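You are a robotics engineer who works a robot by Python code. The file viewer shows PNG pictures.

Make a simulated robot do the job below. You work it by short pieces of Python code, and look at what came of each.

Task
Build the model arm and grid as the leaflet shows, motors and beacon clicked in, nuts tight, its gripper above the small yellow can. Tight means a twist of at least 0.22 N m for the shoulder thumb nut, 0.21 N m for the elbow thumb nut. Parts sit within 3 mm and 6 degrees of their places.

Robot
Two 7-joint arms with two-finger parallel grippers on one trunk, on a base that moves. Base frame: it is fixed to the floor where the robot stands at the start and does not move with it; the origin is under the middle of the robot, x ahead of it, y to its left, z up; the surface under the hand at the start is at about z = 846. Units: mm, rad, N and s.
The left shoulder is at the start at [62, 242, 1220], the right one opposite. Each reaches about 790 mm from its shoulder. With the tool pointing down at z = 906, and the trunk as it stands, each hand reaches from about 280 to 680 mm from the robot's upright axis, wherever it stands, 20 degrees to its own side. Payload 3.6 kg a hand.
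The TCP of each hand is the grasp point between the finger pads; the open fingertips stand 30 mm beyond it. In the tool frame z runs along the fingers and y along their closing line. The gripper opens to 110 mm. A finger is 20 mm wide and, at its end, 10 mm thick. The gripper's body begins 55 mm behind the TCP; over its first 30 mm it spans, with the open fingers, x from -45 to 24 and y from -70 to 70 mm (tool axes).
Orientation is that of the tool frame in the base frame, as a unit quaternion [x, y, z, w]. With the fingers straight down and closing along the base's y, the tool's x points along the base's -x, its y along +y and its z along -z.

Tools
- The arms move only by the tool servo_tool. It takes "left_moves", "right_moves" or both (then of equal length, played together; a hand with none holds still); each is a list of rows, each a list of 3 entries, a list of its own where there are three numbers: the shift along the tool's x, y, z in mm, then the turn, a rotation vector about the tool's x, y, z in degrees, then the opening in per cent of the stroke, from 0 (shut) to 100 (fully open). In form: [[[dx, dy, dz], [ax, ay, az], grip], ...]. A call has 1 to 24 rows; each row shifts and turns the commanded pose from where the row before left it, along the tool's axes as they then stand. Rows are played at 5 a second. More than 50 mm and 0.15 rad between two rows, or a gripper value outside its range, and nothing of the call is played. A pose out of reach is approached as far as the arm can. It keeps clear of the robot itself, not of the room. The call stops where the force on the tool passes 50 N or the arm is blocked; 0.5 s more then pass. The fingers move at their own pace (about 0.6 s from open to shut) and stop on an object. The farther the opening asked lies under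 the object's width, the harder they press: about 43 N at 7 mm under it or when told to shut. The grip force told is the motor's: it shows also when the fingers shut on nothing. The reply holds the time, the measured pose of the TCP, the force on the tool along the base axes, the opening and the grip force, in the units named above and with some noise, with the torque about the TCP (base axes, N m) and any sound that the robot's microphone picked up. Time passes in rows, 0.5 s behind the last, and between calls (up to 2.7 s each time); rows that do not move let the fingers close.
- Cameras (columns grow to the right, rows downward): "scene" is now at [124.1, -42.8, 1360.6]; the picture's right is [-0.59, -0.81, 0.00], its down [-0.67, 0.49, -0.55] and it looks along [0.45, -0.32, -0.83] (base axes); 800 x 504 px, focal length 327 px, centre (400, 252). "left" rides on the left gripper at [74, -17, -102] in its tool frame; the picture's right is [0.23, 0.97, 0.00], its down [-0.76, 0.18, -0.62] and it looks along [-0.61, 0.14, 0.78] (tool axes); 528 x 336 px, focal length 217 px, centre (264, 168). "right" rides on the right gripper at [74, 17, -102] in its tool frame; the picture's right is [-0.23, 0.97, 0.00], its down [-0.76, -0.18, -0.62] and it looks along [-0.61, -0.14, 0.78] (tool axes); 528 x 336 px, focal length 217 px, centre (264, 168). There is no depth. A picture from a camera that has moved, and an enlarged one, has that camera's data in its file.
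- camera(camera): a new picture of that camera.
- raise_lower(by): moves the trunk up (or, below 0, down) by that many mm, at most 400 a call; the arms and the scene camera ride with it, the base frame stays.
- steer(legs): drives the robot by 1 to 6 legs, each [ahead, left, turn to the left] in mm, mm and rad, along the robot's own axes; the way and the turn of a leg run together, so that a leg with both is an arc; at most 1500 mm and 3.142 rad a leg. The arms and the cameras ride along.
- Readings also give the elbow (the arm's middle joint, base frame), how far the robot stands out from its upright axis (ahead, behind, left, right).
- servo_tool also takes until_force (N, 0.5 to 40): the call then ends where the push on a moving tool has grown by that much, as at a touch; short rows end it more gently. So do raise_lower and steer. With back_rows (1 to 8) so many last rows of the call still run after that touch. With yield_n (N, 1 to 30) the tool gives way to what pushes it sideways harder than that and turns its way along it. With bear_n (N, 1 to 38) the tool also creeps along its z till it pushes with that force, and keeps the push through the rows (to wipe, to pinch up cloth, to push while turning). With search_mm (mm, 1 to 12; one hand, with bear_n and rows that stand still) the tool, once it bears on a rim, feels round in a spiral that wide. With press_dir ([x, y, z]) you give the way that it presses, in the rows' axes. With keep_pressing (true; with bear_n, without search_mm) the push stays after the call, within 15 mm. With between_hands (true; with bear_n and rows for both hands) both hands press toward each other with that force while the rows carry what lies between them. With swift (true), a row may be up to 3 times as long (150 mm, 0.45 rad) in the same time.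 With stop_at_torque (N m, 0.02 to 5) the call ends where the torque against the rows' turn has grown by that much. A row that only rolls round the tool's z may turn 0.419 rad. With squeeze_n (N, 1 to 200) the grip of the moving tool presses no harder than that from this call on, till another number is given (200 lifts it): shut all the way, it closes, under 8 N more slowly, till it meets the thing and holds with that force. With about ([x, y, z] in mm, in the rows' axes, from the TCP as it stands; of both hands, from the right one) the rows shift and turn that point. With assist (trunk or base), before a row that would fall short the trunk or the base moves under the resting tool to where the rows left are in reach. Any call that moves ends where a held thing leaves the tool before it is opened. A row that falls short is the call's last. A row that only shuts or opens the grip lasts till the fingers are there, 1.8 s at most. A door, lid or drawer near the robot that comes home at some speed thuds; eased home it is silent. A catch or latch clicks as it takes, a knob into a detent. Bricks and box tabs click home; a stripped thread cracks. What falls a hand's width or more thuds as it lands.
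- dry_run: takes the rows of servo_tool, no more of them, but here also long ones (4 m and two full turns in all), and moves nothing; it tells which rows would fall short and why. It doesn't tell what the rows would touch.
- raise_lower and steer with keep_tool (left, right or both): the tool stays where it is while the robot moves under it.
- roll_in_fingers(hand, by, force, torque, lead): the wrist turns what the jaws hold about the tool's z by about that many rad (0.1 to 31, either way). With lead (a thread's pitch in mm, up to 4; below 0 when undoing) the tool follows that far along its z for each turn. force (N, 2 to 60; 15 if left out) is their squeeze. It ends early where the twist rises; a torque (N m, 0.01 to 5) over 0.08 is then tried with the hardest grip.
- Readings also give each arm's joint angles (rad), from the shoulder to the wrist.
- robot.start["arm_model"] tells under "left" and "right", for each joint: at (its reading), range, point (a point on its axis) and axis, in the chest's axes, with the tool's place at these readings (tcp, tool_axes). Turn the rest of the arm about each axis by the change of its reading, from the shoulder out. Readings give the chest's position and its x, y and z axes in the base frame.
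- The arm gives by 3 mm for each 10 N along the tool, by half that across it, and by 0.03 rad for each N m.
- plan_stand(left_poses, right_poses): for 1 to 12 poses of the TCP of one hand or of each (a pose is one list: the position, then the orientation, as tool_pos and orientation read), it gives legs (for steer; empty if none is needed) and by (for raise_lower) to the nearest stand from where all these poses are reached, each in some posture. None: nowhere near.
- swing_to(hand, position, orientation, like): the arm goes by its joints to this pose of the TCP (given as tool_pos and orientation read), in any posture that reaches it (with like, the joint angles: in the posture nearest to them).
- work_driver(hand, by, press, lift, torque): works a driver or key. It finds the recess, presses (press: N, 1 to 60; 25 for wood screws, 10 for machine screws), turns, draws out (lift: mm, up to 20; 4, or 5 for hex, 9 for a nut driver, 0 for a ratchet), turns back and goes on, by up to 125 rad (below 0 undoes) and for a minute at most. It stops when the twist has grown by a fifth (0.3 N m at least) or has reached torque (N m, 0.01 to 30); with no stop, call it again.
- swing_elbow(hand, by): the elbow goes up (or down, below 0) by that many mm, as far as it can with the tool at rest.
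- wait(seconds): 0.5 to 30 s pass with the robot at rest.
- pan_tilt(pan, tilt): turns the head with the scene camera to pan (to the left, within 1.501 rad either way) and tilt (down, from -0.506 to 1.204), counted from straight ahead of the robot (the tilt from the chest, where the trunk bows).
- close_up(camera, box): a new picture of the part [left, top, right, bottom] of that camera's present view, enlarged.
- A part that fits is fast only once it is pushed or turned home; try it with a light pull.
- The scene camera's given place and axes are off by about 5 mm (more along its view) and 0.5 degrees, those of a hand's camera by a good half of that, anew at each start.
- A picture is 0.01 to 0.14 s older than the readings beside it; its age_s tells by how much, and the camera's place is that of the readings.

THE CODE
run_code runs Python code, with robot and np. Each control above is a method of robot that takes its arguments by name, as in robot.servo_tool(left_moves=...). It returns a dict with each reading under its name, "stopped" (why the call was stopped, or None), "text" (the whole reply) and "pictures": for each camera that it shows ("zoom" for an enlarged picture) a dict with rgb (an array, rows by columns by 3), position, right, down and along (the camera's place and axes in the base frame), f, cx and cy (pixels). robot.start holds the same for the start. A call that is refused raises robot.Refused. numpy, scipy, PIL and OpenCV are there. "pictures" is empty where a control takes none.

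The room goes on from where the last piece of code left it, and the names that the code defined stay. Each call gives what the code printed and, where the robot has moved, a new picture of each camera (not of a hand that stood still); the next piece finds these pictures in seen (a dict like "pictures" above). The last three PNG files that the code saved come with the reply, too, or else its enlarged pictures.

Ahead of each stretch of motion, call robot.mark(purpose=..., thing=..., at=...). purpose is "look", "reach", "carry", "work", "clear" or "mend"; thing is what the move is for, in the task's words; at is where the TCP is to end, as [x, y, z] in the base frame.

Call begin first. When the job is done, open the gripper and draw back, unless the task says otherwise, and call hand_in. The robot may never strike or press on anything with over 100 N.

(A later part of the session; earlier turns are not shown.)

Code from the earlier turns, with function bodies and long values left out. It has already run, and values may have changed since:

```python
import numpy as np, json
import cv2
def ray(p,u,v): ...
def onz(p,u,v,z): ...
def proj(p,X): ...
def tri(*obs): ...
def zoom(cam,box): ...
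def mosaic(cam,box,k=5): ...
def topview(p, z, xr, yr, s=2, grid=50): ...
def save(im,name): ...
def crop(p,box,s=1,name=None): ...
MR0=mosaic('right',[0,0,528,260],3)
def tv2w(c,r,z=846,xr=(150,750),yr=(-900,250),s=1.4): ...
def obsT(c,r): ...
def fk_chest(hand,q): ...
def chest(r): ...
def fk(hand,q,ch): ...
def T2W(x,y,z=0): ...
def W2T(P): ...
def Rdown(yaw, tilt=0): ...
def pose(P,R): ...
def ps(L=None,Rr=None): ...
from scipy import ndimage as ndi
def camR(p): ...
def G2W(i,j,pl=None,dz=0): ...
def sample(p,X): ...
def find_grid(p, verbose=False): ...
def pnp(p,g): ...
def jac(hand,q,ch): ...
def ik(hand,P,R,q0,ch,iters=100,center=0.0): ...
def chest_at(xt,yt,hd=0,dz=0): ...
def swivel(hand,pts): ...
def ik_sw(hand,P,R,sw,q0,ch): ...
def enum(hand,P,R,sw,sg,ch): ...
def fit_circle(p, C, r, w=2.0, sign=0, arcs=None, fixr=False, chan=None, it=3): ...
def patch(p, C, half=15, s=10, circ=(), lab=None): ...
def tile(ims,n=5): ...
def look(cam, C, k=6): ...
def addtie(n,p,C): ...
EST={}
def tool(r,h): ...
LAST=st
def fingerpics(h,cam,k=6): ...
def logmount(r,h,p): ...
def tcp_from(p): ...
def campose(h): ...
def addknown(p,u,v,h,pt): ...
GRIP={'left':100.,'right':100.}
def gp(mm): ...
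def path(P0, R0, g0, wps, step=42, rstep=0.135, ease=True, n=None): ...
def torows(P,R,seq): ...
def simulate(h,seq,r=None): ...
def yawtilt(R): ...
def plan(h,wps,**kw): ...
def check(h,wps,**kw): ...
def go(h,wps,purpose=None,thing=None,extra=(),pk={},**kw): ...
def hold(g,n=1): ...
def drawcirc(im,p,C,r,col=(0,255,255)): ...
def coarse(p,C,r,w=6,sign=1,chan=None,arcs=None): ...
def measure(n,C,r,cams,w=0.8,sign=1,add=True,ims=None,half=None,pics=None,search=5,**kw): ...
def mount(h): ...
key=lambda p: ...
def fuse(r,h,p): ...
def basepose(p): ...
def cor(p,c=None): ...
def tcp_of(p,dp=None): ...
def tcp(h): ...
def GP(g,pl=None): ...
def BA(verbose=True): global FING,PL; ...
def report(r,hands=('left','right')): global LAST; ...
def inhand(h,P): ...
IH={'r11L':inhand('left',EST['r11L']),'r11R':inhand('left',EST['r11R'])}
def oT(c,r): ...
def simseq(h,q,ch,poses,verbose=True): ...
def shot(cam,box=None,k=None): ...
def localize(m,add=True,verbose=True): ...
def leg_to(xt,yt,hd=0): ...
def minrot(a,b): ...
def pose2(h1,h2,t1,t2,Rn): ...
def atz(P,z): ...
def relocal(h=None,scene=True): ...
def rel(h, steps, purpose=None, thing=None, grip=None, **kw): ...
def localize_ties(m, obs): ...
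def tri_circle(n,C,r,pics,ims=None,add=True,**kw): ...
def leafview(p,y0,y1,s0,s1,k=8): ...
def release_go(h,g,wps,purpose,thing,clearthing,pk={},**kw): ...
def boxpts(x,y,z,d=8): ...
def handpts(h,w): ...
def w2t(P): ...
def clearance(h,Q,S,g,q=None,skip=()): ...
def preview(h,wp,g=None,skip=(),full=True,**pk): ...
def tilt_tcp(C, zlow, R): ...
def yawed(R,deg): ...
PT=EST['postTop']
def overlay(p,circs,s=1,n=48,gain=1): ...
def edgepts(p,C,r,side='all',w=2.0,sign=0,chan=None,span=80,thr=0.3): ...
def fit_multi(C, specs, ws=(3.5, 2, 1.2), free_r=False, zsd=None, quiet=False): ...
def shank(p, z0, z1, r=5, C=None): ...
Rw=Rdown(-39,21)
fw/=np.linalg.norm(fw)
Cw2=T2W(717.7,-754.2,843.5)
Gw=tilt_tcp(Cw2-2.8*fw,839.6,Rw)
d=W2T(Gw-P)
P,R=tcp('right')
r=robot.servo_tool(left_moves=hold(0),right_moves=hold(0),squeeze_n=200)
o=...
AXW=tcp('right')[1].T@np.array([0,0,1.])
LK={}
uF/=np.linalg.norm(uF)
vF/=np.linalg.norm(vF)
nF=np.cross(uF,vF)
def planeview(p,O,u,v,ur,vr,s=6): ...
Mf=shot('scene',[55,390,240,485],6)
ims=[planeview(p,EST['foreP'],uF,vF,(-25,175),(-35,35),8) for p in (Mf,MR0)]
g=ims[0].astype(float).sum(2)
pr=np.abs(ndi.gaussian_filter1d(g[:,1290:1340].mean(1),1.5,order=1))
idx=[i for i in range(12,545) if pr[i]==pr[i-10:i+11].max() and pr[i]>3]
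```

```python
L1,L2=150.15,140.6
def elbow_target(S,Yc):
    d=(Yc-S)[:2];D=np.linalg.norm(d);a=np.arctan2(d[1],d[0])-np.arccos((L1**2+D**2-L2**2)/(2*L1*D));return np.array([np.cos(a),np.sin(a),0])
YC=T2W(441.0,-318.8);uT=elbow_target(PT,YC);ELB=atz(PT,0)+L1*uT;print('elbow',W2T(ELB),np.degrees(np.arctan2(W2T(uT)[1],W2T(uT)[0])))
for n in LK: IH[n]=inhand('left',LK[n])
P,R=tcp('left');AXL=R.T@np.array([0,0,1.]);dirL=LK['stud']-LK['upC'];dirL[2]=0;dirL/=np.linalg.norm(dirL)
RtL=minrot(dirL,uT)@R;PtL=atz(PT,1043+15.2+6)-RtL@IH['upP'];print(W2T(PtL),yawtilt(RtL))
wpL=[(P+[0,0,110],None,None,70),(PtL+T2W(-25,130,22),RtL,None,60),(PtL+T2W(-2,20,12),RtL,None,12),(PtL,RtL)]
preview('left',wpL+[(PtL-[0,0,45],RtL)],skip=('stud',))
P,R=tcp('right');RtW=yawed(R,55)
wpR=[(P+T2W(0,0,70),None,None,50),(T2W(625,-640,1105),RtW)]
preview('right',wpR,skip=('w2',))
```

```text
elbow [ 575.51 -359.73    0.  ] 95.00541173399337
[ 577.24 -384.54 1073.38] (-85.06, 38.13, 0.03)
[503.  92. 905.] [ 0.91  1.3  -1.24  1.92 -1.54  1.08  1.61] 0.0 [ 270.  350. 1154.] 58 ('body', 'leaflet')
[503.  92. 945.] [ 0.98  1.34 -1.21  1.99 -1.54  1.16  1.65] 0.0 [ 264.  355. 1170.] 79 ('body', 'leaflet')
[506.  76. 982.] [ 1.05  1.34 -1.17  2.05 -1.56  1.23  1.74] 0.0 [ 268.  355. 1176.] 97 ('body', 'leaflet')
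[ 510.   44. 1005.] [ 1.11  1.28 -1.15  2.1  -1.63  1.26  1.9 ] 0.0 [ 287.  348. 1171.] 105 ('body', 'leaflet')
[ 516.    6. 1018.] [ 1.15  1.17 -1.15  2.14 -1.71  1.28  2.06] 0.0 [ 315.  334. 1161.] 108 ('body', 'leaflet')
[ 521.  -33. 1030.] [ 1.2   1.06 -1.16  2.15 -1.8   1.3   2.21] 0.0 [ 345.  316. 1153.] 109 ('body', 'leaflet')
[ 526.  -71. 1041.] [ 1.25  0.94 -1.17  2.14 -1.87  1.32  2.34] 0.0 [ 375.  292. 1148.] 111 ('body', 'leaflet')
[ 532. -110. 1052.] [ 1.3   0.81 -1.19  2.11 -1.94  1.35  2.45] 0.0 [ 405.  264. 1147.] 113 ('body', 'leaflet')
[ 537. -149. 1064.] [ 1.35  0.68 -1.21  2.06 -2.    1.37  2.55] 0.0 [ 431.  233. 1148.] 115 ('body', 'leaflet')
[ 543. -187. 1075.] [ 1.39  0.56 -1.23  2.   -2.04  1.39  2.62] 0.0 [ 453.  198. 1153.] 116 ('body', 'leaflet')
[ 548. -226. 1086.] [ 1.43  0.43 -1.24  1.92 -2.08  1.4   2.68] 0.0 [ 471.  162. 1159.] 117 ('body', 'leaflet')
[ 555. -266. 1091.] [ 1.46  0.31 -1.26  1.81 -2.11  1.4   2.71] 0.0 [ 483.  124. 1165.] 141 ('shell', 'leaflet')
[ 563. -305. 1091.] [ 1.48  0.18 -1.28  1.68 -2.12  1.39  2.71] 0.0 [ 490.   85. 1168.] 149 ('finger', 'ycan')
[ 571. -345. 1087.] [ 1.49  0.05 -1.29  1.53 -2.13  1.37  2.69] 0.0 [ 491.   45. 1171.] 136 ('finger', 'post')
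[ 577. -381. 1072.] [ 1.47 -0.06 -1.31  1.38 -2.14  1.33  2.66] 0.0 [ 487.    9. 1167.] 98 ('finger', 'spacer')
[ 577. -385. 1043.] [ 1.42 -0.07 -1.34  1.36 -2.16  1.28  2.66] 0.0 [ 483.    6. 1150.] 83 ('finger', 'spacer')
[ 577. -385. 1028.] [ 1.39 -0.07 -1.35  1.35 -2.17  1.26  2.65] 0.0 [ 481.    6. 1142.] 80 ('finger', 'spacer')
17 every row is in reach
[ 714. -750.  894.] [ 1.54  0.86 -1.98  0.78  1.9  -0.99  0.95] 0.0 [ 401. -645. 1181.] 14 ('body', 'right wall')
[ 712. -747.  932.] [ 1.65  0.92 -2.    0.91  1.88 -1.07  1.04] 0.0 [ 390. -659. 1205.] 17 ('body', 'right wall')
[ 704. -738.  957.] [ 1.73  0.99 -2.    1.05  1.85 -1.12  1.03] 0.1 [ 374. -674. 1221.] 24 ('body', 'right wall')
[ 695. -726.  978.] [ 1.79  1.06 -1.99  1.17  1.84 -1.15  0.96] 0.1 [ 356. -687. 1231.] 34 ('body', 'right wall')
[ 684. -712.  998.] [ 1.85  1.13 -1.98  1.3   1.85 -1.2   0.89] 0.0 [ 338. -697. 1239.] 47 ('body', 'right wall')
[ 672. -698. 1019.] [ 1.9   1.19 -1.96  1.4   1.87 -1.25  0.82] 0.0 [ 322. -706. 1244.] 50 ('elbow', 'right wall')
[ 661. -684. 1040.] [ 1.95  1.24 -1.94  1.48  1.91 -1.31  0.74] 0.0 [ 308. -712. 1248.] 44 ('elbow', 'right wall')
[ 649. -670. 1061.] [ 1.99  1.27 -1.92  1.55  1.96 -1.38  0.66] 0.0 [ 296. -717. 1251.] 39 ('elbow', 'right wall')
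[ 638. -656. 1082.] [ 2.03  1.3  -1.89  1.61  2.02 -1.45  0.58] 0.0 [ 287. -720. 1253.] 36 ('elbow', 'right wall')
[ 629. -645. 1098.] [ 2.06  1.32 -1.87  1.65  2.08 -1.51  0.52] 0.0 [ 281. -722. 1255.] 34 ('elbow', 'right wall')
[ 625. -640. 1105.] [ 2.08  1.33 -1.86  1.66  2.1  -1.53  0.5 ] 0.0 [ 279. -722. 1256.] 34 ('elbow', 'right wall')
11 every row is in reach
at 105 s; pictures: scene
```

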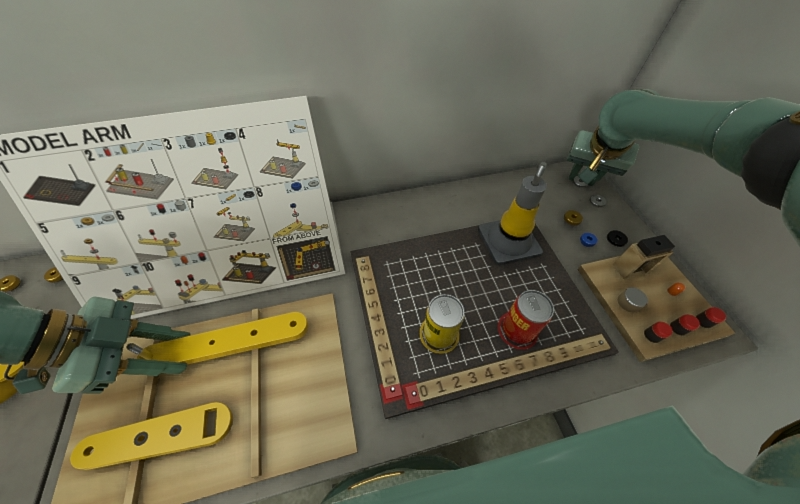

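```python
wpR=[(tcp('right')[0]+T2W(0,0,70),None,None,50),(T2W(625,-652,1110),RtW)]
seqL,rowsL=plan('left',wpL);seqR,rowsR=plan('right',wpR,n=len(rowsL))
robot.mark(purpose='carry',thing='upper arm link',at=[float(v) for v in PtL])
r=robot.servo_tool(left_moves=rowsL,right_moves=rowsR);report(r)
relocal();P,R=tcp('left');print('off',W2T(P-PtL));ims=[]
for n,r_,sg in (('stud',3.95,0),('upM',4.4,1),('upP',5.5,1),('upC',5.6,1)):
    C=P+R@IH[n];print('pred',W2T(C));measure(n,C,r_,['scene','right'],add=False,ims=ims,search=4,sign=sg)
save(tile(ims,8),'t.png');save(cv2.resize(look('right',tcp('right')[0]+[0,0,-30],3)['rgb'],None,fx=1.5,fy=1.5),'t2.png')
```

```text
left T [ 577.81 -383.68 1072.61] read-fk [ 0.66  0.32 -0.94] ytr (-84.96, 37.81, 0.0) F [0.0, -0.6, -2.6] M [0.17, 0.02, 0.0] w 38.2 42.9
   q [ 1.47 -0.07 -1.31  1.36 -2.15  1.34  2.65] elbow [ 485.    7. 1169.] sw 110
right T [ 623.72 -653.21 1108.16] read-fk [ 1.3  -1.46 -1.51] ytr (15.93, 21.03, -0.19) F [0.2, 0.0, -0.3] M [0.0, 0.01, 0.0] w 32.5 43.0
   q [ 2.04  1.34 -1.81  1.64  2.11 -1.56  0.47] elbow [ 275. -726. 1255.] sw 91
t 109.4 out [530.0, 313.0, 299.0, 600.0] chest z 1227.8
scene 70 pts; dp [ 0.32 -0.32  0.07] [-0.03 -0.02  0.01] rms 0.23
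off [ 0.58  0.86 -0.77]
pred [ 576.11 -359.   1109.21]
stud scene [ 578.15 -361.14 1109.21] r 3.73 e 0.19
pred [ 583.87 -446.49 1062.97]
upM scene [ 584.08 -447.82 1062.97] r 4.4 e 0.05
pred [ 589.38 -508.37 1062.73]
upP scene [ 589.38 -509.38 1062.73] r 5.36 e 0.06
upP right [ 589.68 -509.16 1062.73] r 5.47 e 0.05
pred [ 594.75 -568.22 1062.4 ]
upC scene [ 594.52 -569.   1062.4 ] r 5.56 e 0.05
upC right [ 594.98 -568.89 1062.4 ] r 5.64 e 0.06
at 109 s; pictures: scene, right, left, t.png, t2.png
```

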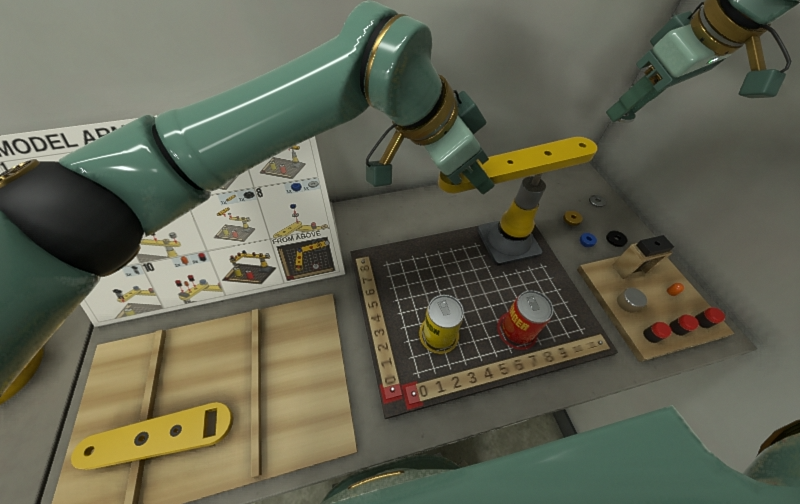

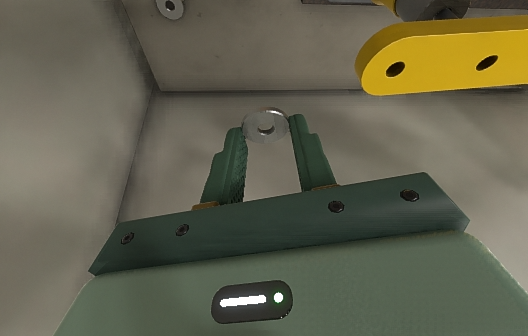

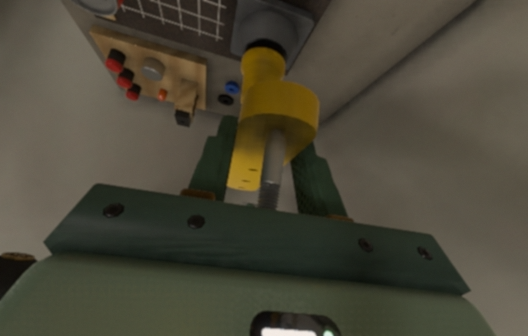

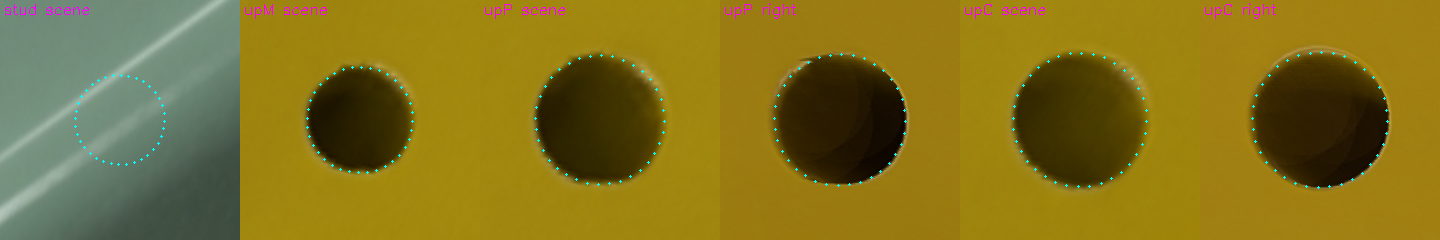

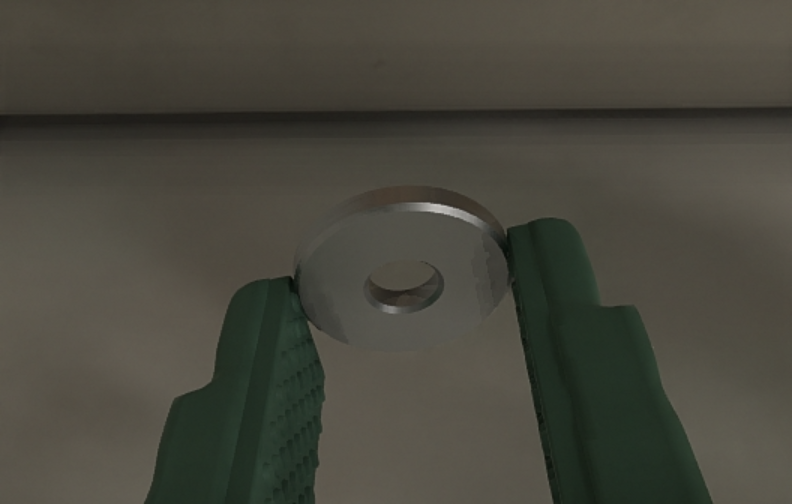

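```python
steps=[((-0.8,0,-1.2),(-0.28,0,0))]+[(0,0,-1.5)]*2+[(0,0,-1.0)]*3+[(0,0,-2.5)]+[(0,0,-5)]*6+[(0,0,-2),(0,0,-1.2),(0,0,-1),(0,0,-1),(0,0,-1),(0,0,-0.8)]
r=rel('left',steps,'carry','upper arm link',until_force=3)
relocal();P,R=tcp('left');ims=[]
for n,r_,sg in (('upM',4.4,1),('upC',5.6,1)):
    C=P+R@IH[n];print('pred',W2T(C));measure(n,C,r_,['scene','right'],add=False,ims=ims,search=4,sign=sg)
save(tile(ims,8),'t.png');save(look('scene',atz(PT,1015),5),'t2.png')
```

```text
STOPPED: stopped in row 12 (left hand): the force on the tool changed by as much as was asked; the commanded pose now lies on the row's line, as far along as the tool got
   stopped in row 12 (left hand) : the force on the tool changed by as much as was asked; the commanded pose now lies on the row's line, as far along as the tool got
left T [ 576.97 -384.36 1048.09] read-fk [ 2.07  0.92 -1.72] ytr (-84.82, 38.26, 0.23) F [1.0, 0.5, -2.2] M [0.13, -0.02, 0.09] w 38.2 43.2
   q [ 1.42 -0.07 -1.33  1.37 -2.18  1.29  2.67] elbow [ 483.    6. 1153.] sw 111
t 112.3 out [529.0, 313.0, 299.0, 600.0] chest z 1227.8
   moved [ -0.85  -0.68 -24.52]
scene 70 pts; dp [ 0.62 -0.45  0.17] [-0.03 -0.02  0.02] rms 0.24
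pred [ 583.22 -447.22 1038.96]
upM scene [ 582.58 -447.8  1038.96] r 4.42 e 0.05
pred [ 594.4  -568.92 1039.35]
upC scene [ 593.48 -569.12 1039.35] r 5.61 e 0.05
upC right [ 593.95 -568.99 1039.35] r 5.67 e 0.05
at 112 s; pictures: scene, left, t.png, t2.png
```

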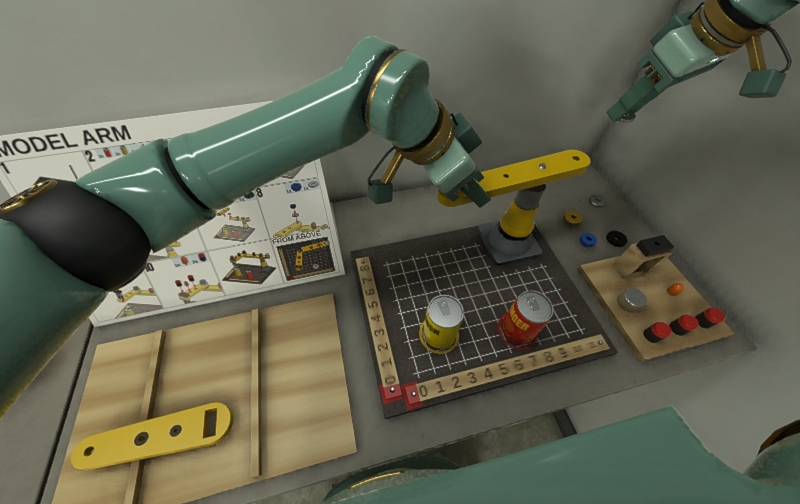

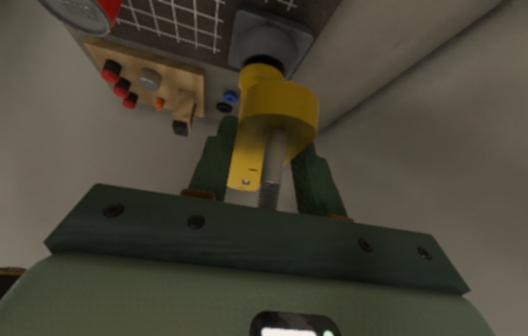

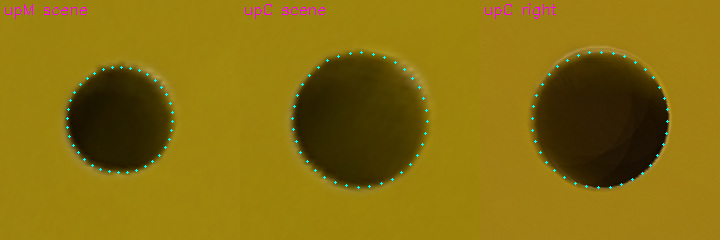

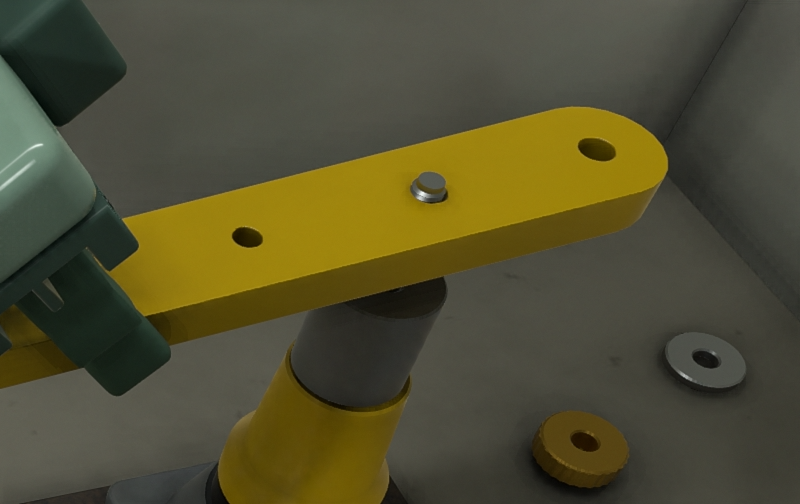

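```python
steps=[(0.6,0,-0.5),(0,0,-1.5),(0,0,-2),(0,0,-4),(0,0,-4),(0,0,-4),(0,0,-2),(0,0,-1.2),(0,0,-1),(0,0,-1),(0,0,-0.8),(0,0,-0.8)]
r=rel('left',steps,'carry','upper arm link',until_force=3.5)
relocal();P,R=tcp('left');ims=[]
for n,r_,sg in (('upM',4.4,1),('upC',5.6,1)):
    C=P+R@IH[n];print('pred',W2T(C));measure(n,C,r_,['scene','right'],add=False,ims=ims,search=4,sign=sg)
save(tile(ims,8),'t.png');save(look('scene',atz(PT,1015),5),'t2.png')
```

```text
STOPPED: stopped in row 4 (left hand): the force on the tool changed by as much as was asked; the commanded pose now lies on the row's line, as far along as the tool got
   stopped in row 4 (left hand) : the force on the tool changed by as much as was asked; the commanded pose now lies on the row's line, as far along as the tool got
left T [ 575.68 -383.64 1046.55] read-fk [-0.2  -0.02 -0.69] ytr (-84.73, 38.96, 0.25) F [0.2, 1.9, -0.4] M [0.04, -0.02, 0.02] w 38.2 42.8
   q [ 1.41 -0.06 -1.33  1.38 -2.19  1.28  2.67] elbow [ 484.    7. 1149.] sw 111
t 113.8 out [529.0, 313.0, 298.0, 600.0] chest z 1227.8
   moved [-1.29  0.72 -1.54]
scene 69 pts; dp [ 0.48 -0.3   0.  ] [-0.02 -0.03  0.01] rms 0.23
pred [ 582.03 -446.6  1038.19]
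upM scene [ 582.25 -447.27 1038.19] r 4.44 e 0.05
pred [ 593.4  -568.27 1040.07]
upC scene [ 593.5  -568.63 1040.07] r 5.65 e 0.04
upC right [ 593.95 -568.63 1040.07] r 5.63 e 0.05
at 114 s; pictures: scene, t.png, t2.png
```

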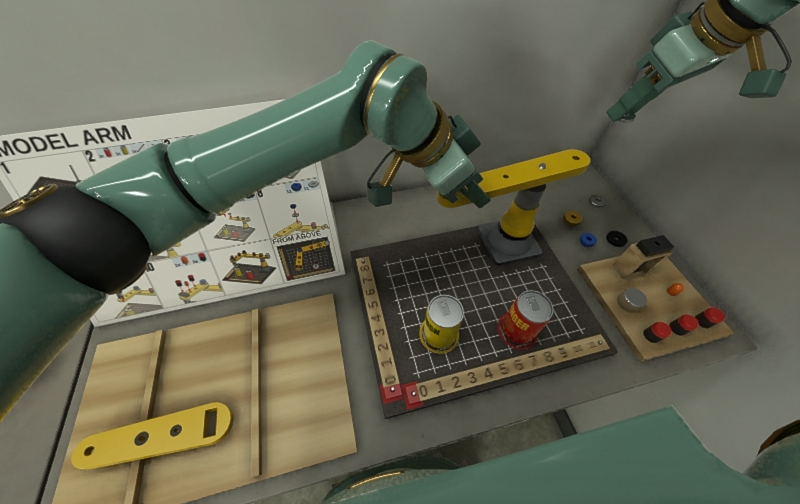

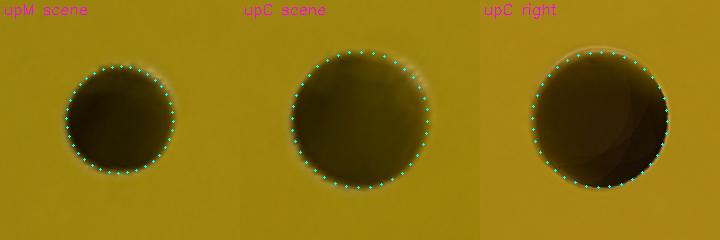

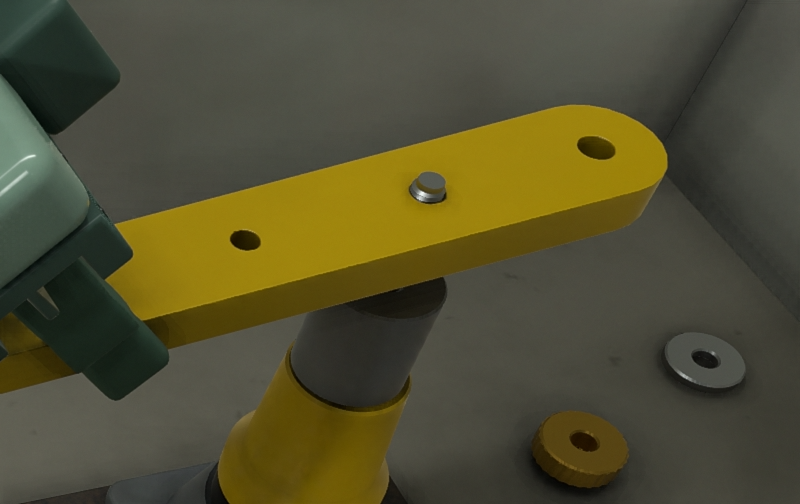

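```python
r=robot.wait(seconds=0.5);report(r,('left',));print('F table',W2T(r['left_force']),'M',W2T(r['left_wrist_torque']))
Ch=atz(PT,1039.1);ims=[]
for cam in ('scene','right'):
    p=look(cam,Ch);ims.append(patch(p,Ch,10,30,[(Ch,5.45),(atz(PT,1043),3.95)],cam))
save(tile(ims),'t.png')
p=look('right',atz(PT,1025),5);save(cv2.resize(p['rgb'],None,fx=2,fy=2,interpolation=cv2.INTER_CUBIC),'t2.png')
p=look('left',atz(PT,1020),5);save(cv2.resize(p['rgb'],None,fx=2,fy=2,interpolation=cv2.INTER_CUBIC),'t3.png')
```

```text
left_mean force : [0.51, 1.32, -0.64]
left T [ 577.24 -383.55 1047.11] read-fk [1.69 0.06 0.52] ytr (-85.17, 38.75, -0.28) F [0.3, 0.9, -0.7] M [-0.01, -0.01, 0.02] w 38.2 42.7
   q [ 1.41 -0.07 -1.32  1.36 -2.17  1.29  2.65] elbow [ 483.    9. 1150.] sw 111
t 114.3 out [529.0, 313.0, 298.0, 600.0] chest z 1227.8
F table [ 0.16  0.93 -0.7 ] M [-0.01 -0.01  0.02]
at 114 s; pictures: scene, t.png, t2.png, t3.png
```

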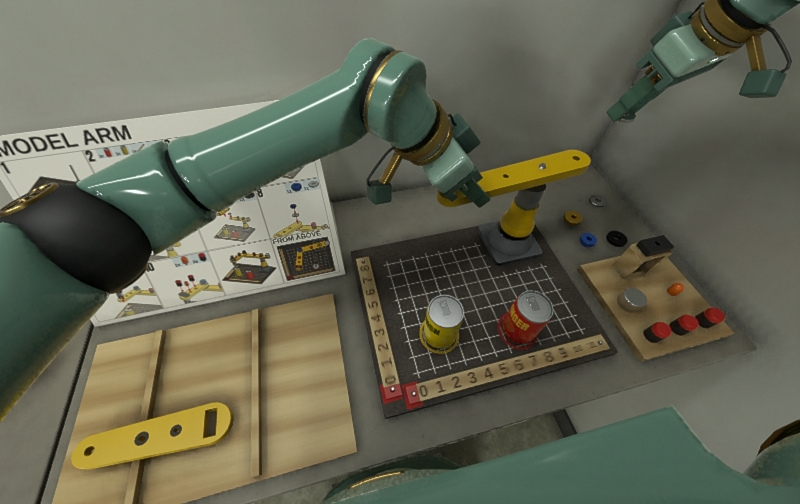

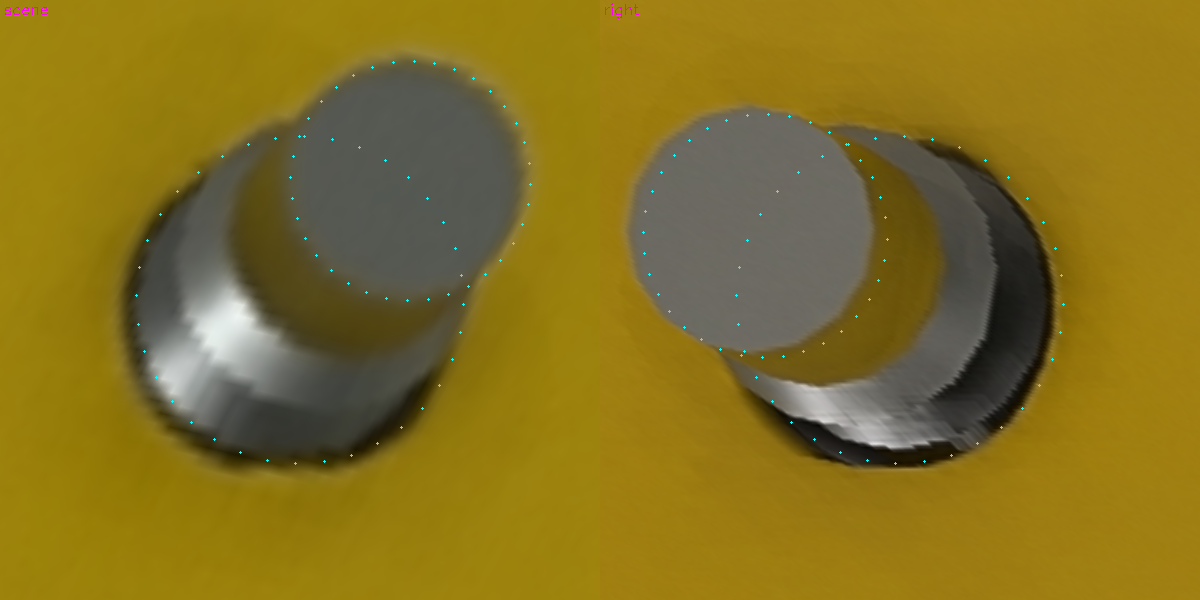

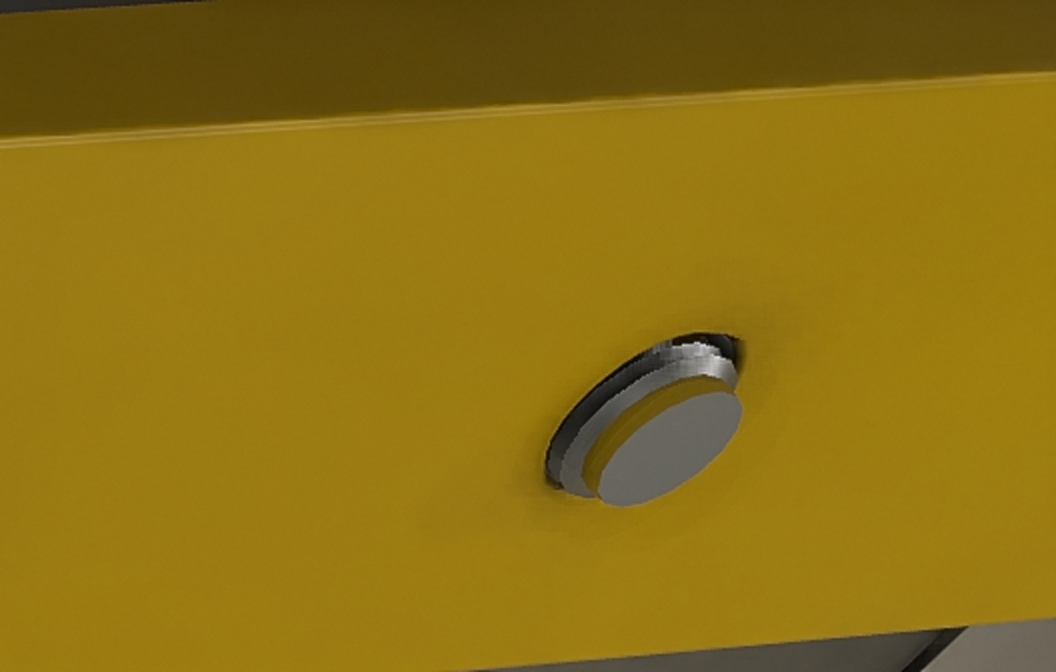

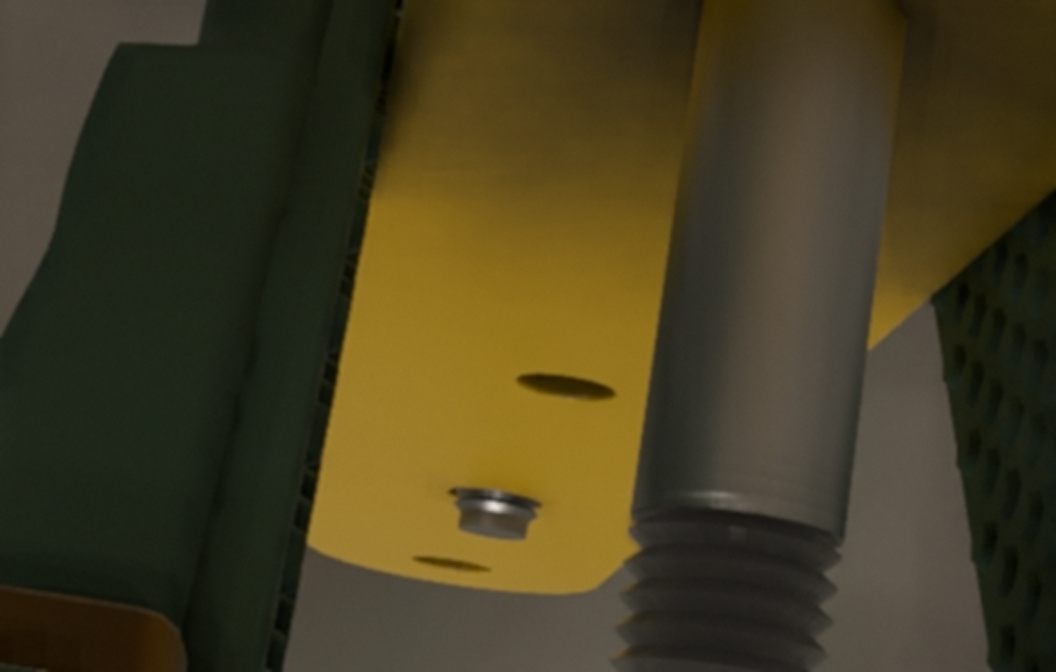

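```python
steps=[(0.1,0.25,2.0),(0.1,0.3,0),(0,0,-1),(0,0,-1),(0,0,-1),(0,0,-1.5),(0,0,-2.5),(0,0,-4),(0,0,-4),(0,0,-3),(0,0,-1.5),(0,0,-1.2),(0,0,-1),(0,0,-1),(0,0,-0.8)]
r=rel('left',steps,'mend','upper arm link',until_force=4.5)
def linkstate():
    relocal();P,R=tcp('left');o={}
    Cc=P+R@IH['upC'];Cc,_=tri_circle('upCnow',Cc,5.6,[look('scene',Cc),look('right',Cc)],add=False,search=3)
    Cm=P+R@IH['upM'];Cm=measure('upM',Cm,4.4,['scene'],add=False,search=3)[0][1]
    d=W2T(Cm-Cc);print('azimuth',np.degrees(np.arctan2(d[1],d[0])).round(2),'pivot-post',W2T((60.07*Cm+62.06*Cc)/122.13-PT))
linkstate();save(look('scene',atz(PT,1015),5),'t2.png')
```

```text
STOPPED: stopped in row 7 (left hand): the force on the tool changed by as much as was asked; the commanded pose now lies on the row's line, as far along as the tool got
   stopped in row 7 (left hand) : the force on the tool changed by as much as was asked; the commanded pose now lies on the row's line, as far along as the tool got
left T [ 577.65 -384.21 1045.59] read-fk [ 1.53 -0.82 -0.99] ytr (-85.18, 39.01, 0.18) F [-0.4, 1.5, 0.1] M [0.03, -0.01, 0.02] w 38.2 43.3
   q [ 1.41 -0.06 -1.32  1.37 -2.17  1.28  2.65] elbow [ 481.    6. 1150.] sw 111
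t 116.2 out [529.0, 313.0, 298.0, 600.0] chest z 1227.8
   moved [ 0.41 -0.66 -1.53]
scene 70 pts; dp [ 0.28 -0.28 -0.03] [-0.03 -0.02  0.  ] rms 0.24
upCnow [ 593.7  -569.27 1040.08] r [5.65 5.62] res [0.15 0.15]
upM scene [ 584.08 -448.2  1037.29] r 4.46 e 0.05
azimuth 94.54 pivot-post [ 0.36 -0.42 -4.26]
at 116 s; pictures: scene, t2.png
```

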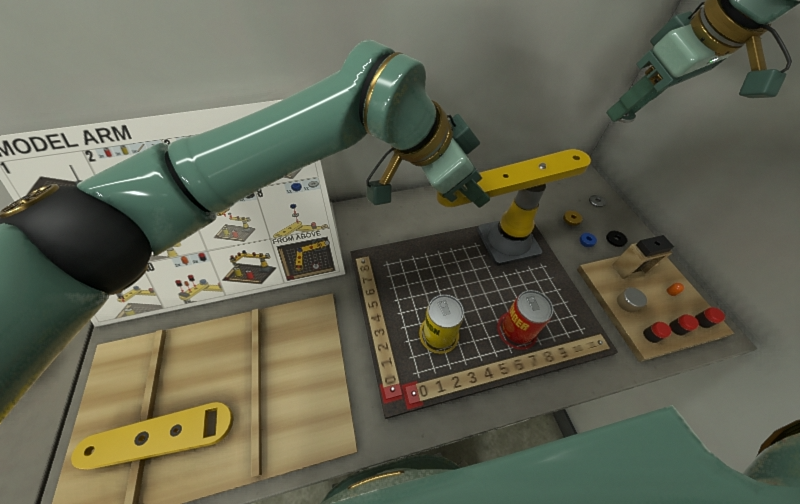

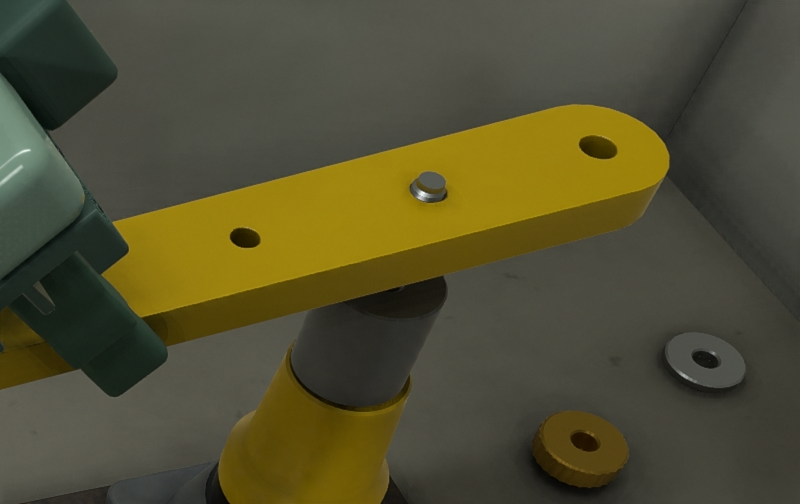

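```python
def hole_vs_post(z,Cp=None,rr=5.5,cams=('scene','right')):
    Cp=PT if Cp is None else Cp;obs=[];ims=[]
    for cam in cams:
        p=look(cam,atz(Cp,z));Ct=fit_circle(p,Cp,3.95,0.9,sign=0)[0]
        p=dict(p);p['position']=p['position']+(Cp-Ct)  # tie the view to the post's top
        obs.append(p)
    Ch=fit_multi(atz(Cp,z),[(p,0,rr,'near',1,[1,1,-2]) for p in obs],ws=(1.2,0.9,0.7),free_r=False,quiet=False)
    for p,cam in zip(obs,cams): ims.append(patch(p,Ch,10,30,[(Ch,rr),(Cp,3.95)],cam))
    print('hole-post',W2T(Ch-Cp));save(tile(ims),'t.png');return Ch
Ch=hole_vs_post(1039)
p=look('left',atz(PT,1036),8);save(cv2.resize(p['rgb'],None,fx=2,fy=2,interpolation=cv2.INTER_CUBIC),'t3.png')
```

```text
fit [ 588.6  -509.52 1038.88] dr -0.0 [(54, 54), (54, 54)]
hole-post [-0.01 -0.22 -4.08]
at 116 s; pictures: t.png, t3.png
```

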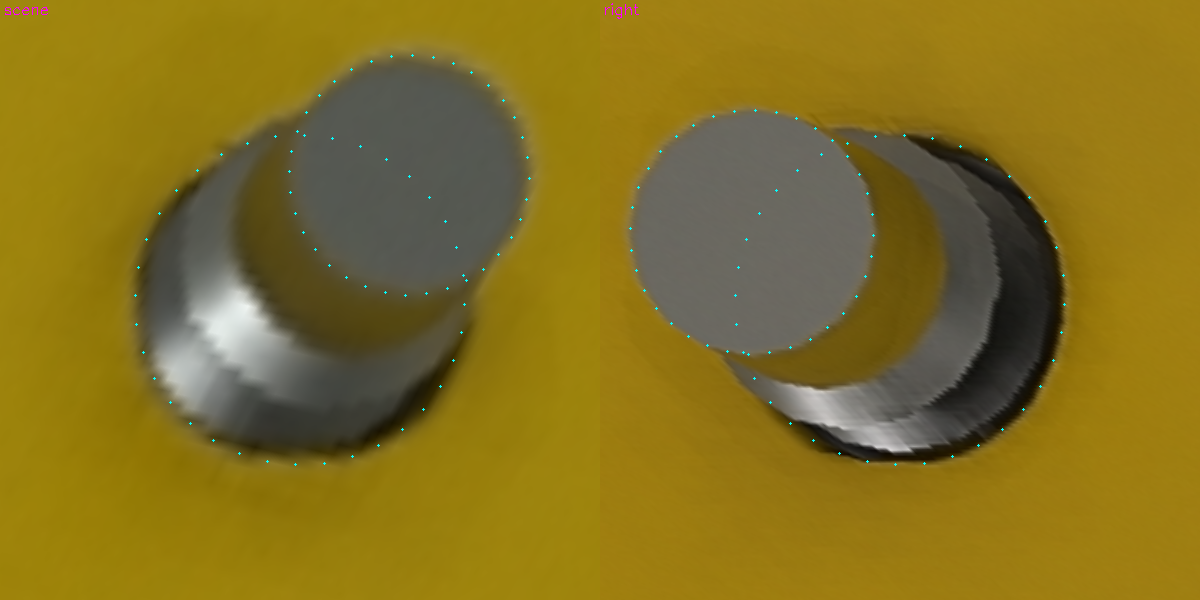

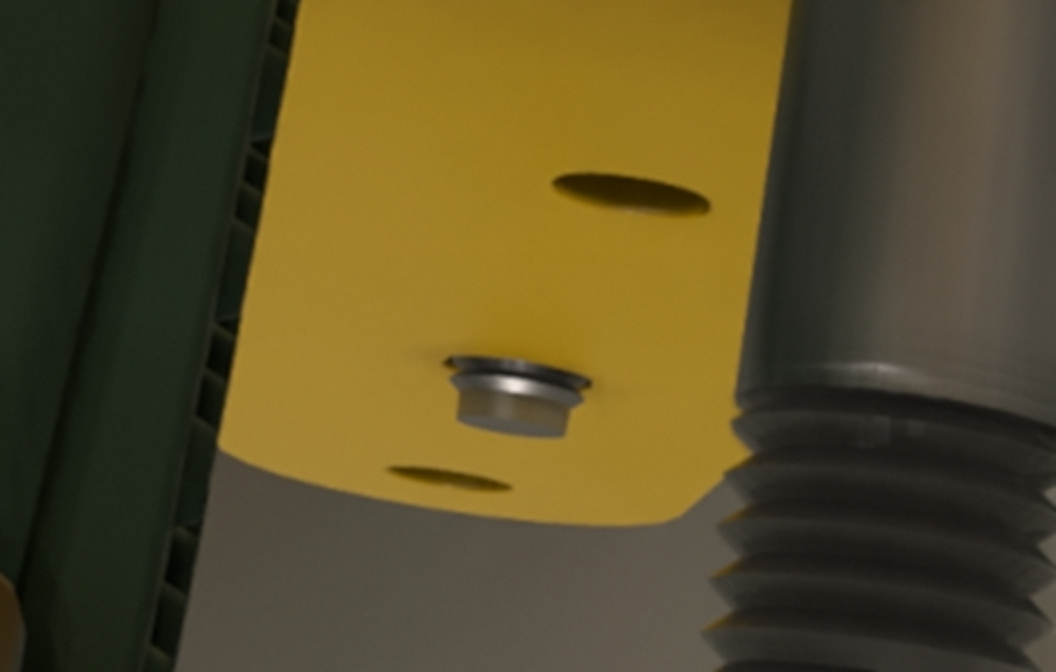

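```python
steps=[(0,0.5,0),(0,0.5,-0.2),(0,0.5,-0.3),(0,0,-1),(0,0,-1.5),(0,0,-2)]
r=rel('left',steps,'mend','upper arm link',until_force=6)
linkstate();save(look('scene',atz(PT,1015),5),'t2.png')
```

```text
left T [ 577.19 -383.46 1040.82] read-fk [ 1.17  0.16 -1.29] ytr (-85.11, 38.53, 0.31) F [0.3, -3.3, -0.8] M [-0.02, 0.0, 0.05] w 38.2 42.8
   q [ 1.4  -0.06 -1.33  1.37 -2.18  1.28  2.65] elbow [ 480.    9. 1147.] sw 111
t 117.7 out [529.0, 313.0, 298.0, 600.0] chest z 1227.8
   moved [-0.47  0.74 -4.76]
scene 69 pts; dp [ 0.41 -0.34 -0.01] [-0.02 -0.03  0.01] rms 0.23
upCnow [ 593.8  -568.51 1033.94] r [5.64 5.65] res [0.09 0.09]
upM scene [ 584.15 -447.65 1031.99] r 4.46 e 0.05
azimuth 94.56 pivot-post [ 0.44  0.24 -9.98]
at 118 s; pictures: scene, left, t2.png
```

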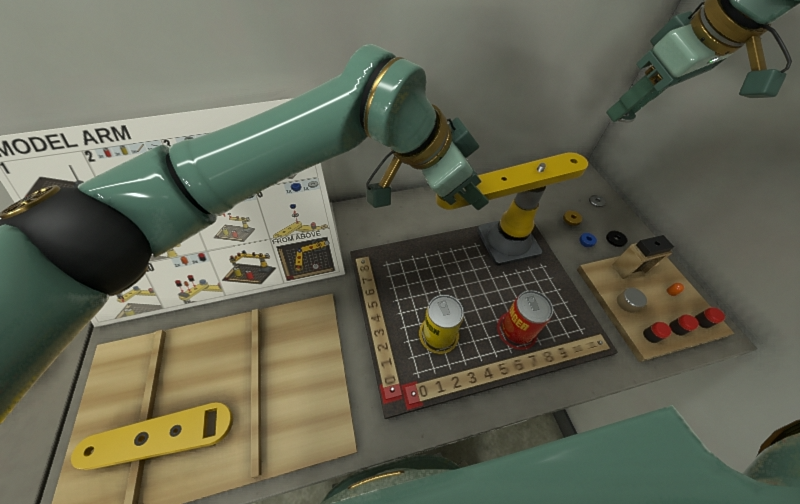

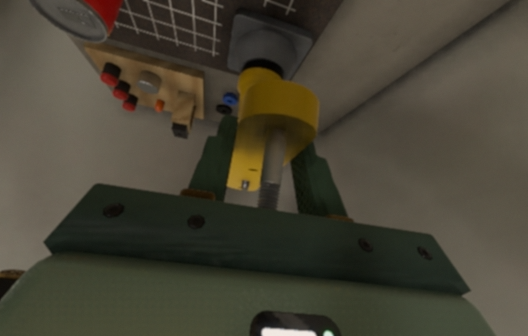

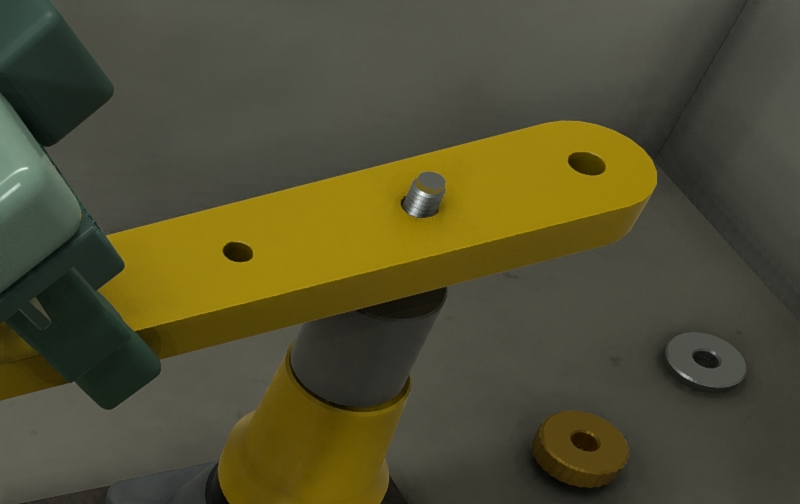

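```python
steps=[(-0.2,-0.8,-1.5),(0,0,-3.5),(0,0,-3.5),(0,0,-3),(0,0,-1.5),(0,0,-1.2),(0,0,-1),(0,0,-0.8),(0,0,-0.6)]
r=rel('left',steps,'carry','upper arm link',until_force=4)
linkstate();save(look('scene',atz(PT,1015),5),'t2.png')
p=look('right',atz(PT,1005),4);save(cv2.resize(p['rgb'],None,fx=2,fy=2,interpolation=cv2.INTER_CUBIC),'t3.png')
```

```text
STOPPED: stopped in row 9 (left hand): the force on the tool changed by as much as was asked; the commanded pose now lies on the row's line, as far along as the tool got
   stopped in row 9 (left hand) : the force on the tool changed by as much as was asked; the commanded pose now lies on the row's line, as far along as the tool got
left T [ 577.5  -383.71 1027.18] read-fk [ 2.49 -0.24 -1.42] ytr (-84.92, 39.05, 0.31) F [0.9, 0.1, 0.1] M [0.0, 0.01, 0.05] w 38.2 43.0
   q [ 1.37 -0.06 -1.34  1.37 -2.2   1.25  2.66] elbow [ 481.   10. 1136.] sw 112
t 120.0 out [529.0, 313.0, 298.0, 600.0] chest z 1227.8
   moved [  0.31  -0.25 -13.65]
scene 70 pts; dp [ 0.42 -0.39  0.04] [-0.03 -0.02  0.01] rms 0.23
upCnow [ 593.81 -568.62 1020.69] r [5.66 5.65] res [0.16 0.16]
upM scene [ 582.52 -446.97 1018.92] r 4.47 e 0.05
azimuth 95.3 pivot-post [ -0.36   0.52 -23.14]
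at 120 s; pictures: scene, left, t2.png, t3.png
```

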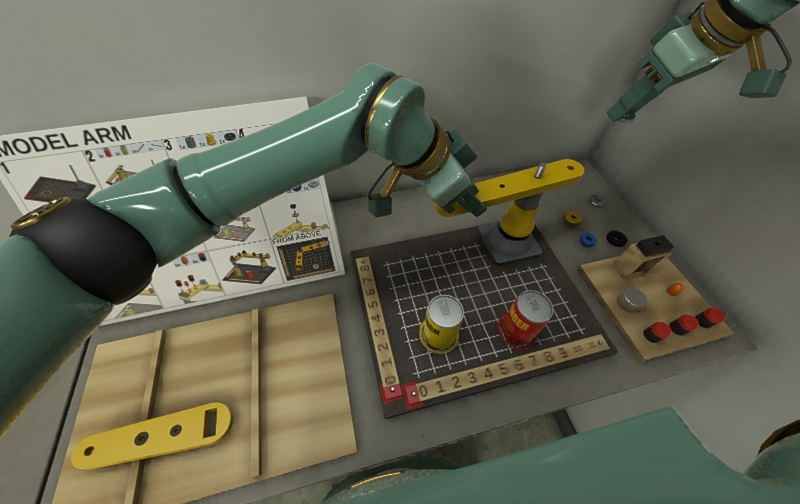

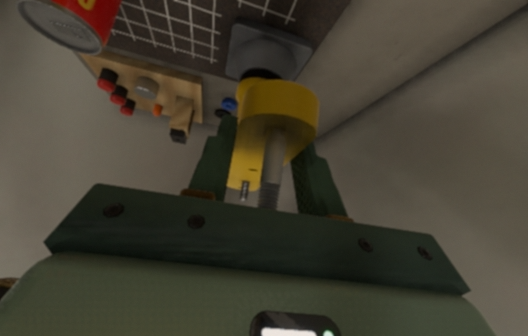

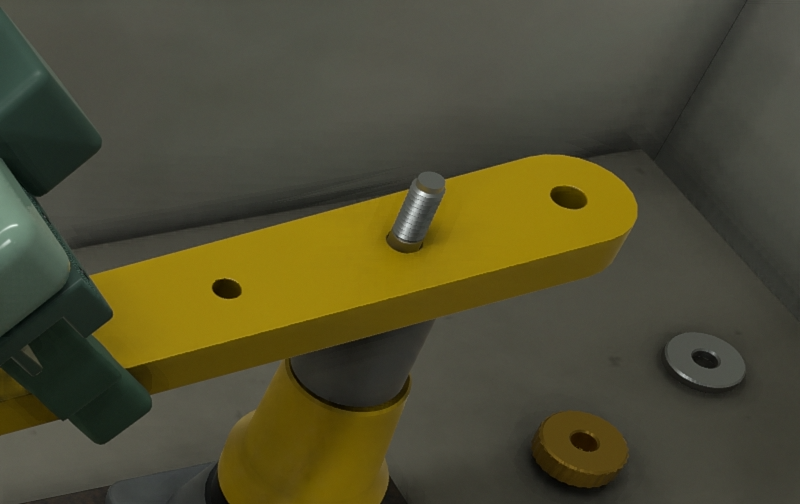

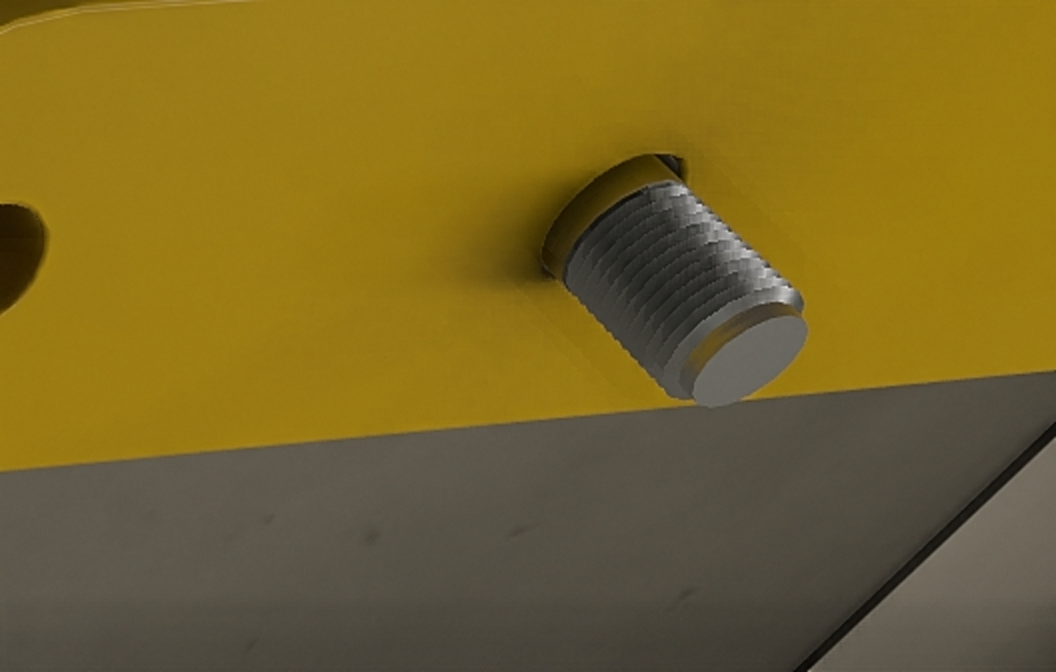

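```python
from scipy.spatial import cKDTree
def handcloud(h,Q,S,w):
    X=[];r=[]
    for p,r_,n in handpts(h,w): X.append(Q+p@S.T);r+= [r_]*len(p)
    X.append((Q-190*S[:,2])[None]);r.append(62)
    return np.vstack(X),np.array(r,float)
def handgap(Q,S,w,h='right'):
    o='left' if h=='right' else 'right';A,ra=handcloud(h,Q,S,w);B,rb=handcloud(o,*tcp(o),LAST[o+'_gripper_width'])
    from scipy.spatial.distance import cdist
    return float((cdist(A,B)-ra[:,None]-rb[None]).min())
P,R=tcp('right');ims=[];C=P+R@IH['w2']
o=measure('w2',C,16.95,['right'],add=False,ims=ims,search=3,sign=0,w=1.2,pics=[look('right',C,2.5)]);print('pred',W2T(C))
o2=measure('w2',C,5.5,['right'],add=False,ims=ims,search=3,sign=0,w=0.7)
save(tile(ims),'t.png');print('axis',W2T(R@AXW))
RtW=minrot(R@AXW,np.array([0,0,1.]))@R;RtW=yawed(RtW,0);PtW=atz(PT,1043+4.2+5)-RtW@IH['w2']
wp=[(PtW+T2W(3,-20,14),RtW,None,14),(PtW,RtW)]
preview('right',wp+[(PtW-[0,0,28],RtW)],skip=('w2',));print(handgap(PtW-[0,0,28],RtW,34))
```

```text
w2 right [ 627.81 -652.41 1080.71] r 16.98 e 0.11
pred [ 627.86 -652.57 1080.71]
w2 right [ 627.73 -652.48 1080.71] r 5.5 e 0.07
axis [-0.  0.  1.]
[ 617. -633. 1106.] [ 2.04  1.35 -1.81  1.71  2.09 -1.55  0.54] 0.0 [ 273. -725. 1253.] 31 ('elbow', 'right wall')
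[ 606. -597. 1102.] [ 2.05  1.34 -1.82  1.84  2.05 -1.54  0.67] 0.0 [ 274. -724. 1254.] 32 ('elbow', 'right wall')
[ 596. -560. 1097.] [ 2.05  1.32 -1.83  1.95  2.01 -1.53  0.8 ] 0.0 [ 280. -722. 1256.] 34 ('elbow', 'right wall')
[ 586. -524. 1089.] [ 2.04  1.28 -1.85  2.05  1.96 -1.5   0.93] 0.0 [ 291. -718. 1259.] 14 ('finger', 'post')
[ 584. -511. 1065.] [ 1.99  1.26 -1.87  2.08  1.87 -1.43  0.97] 0.0 [ 298. -716. 1254.] -4 ('finger', 'post')
[ 584. -511. 1052.] [ 1.96  1.26 -1.88  2.08  1.83 -1.4   0.97] 0.0 [ 299. -716. 1250.] -5 ('finger', 'post')
6 every row is in reach
57.735380090793655
at 120 s; pictures: scene, t.png
```

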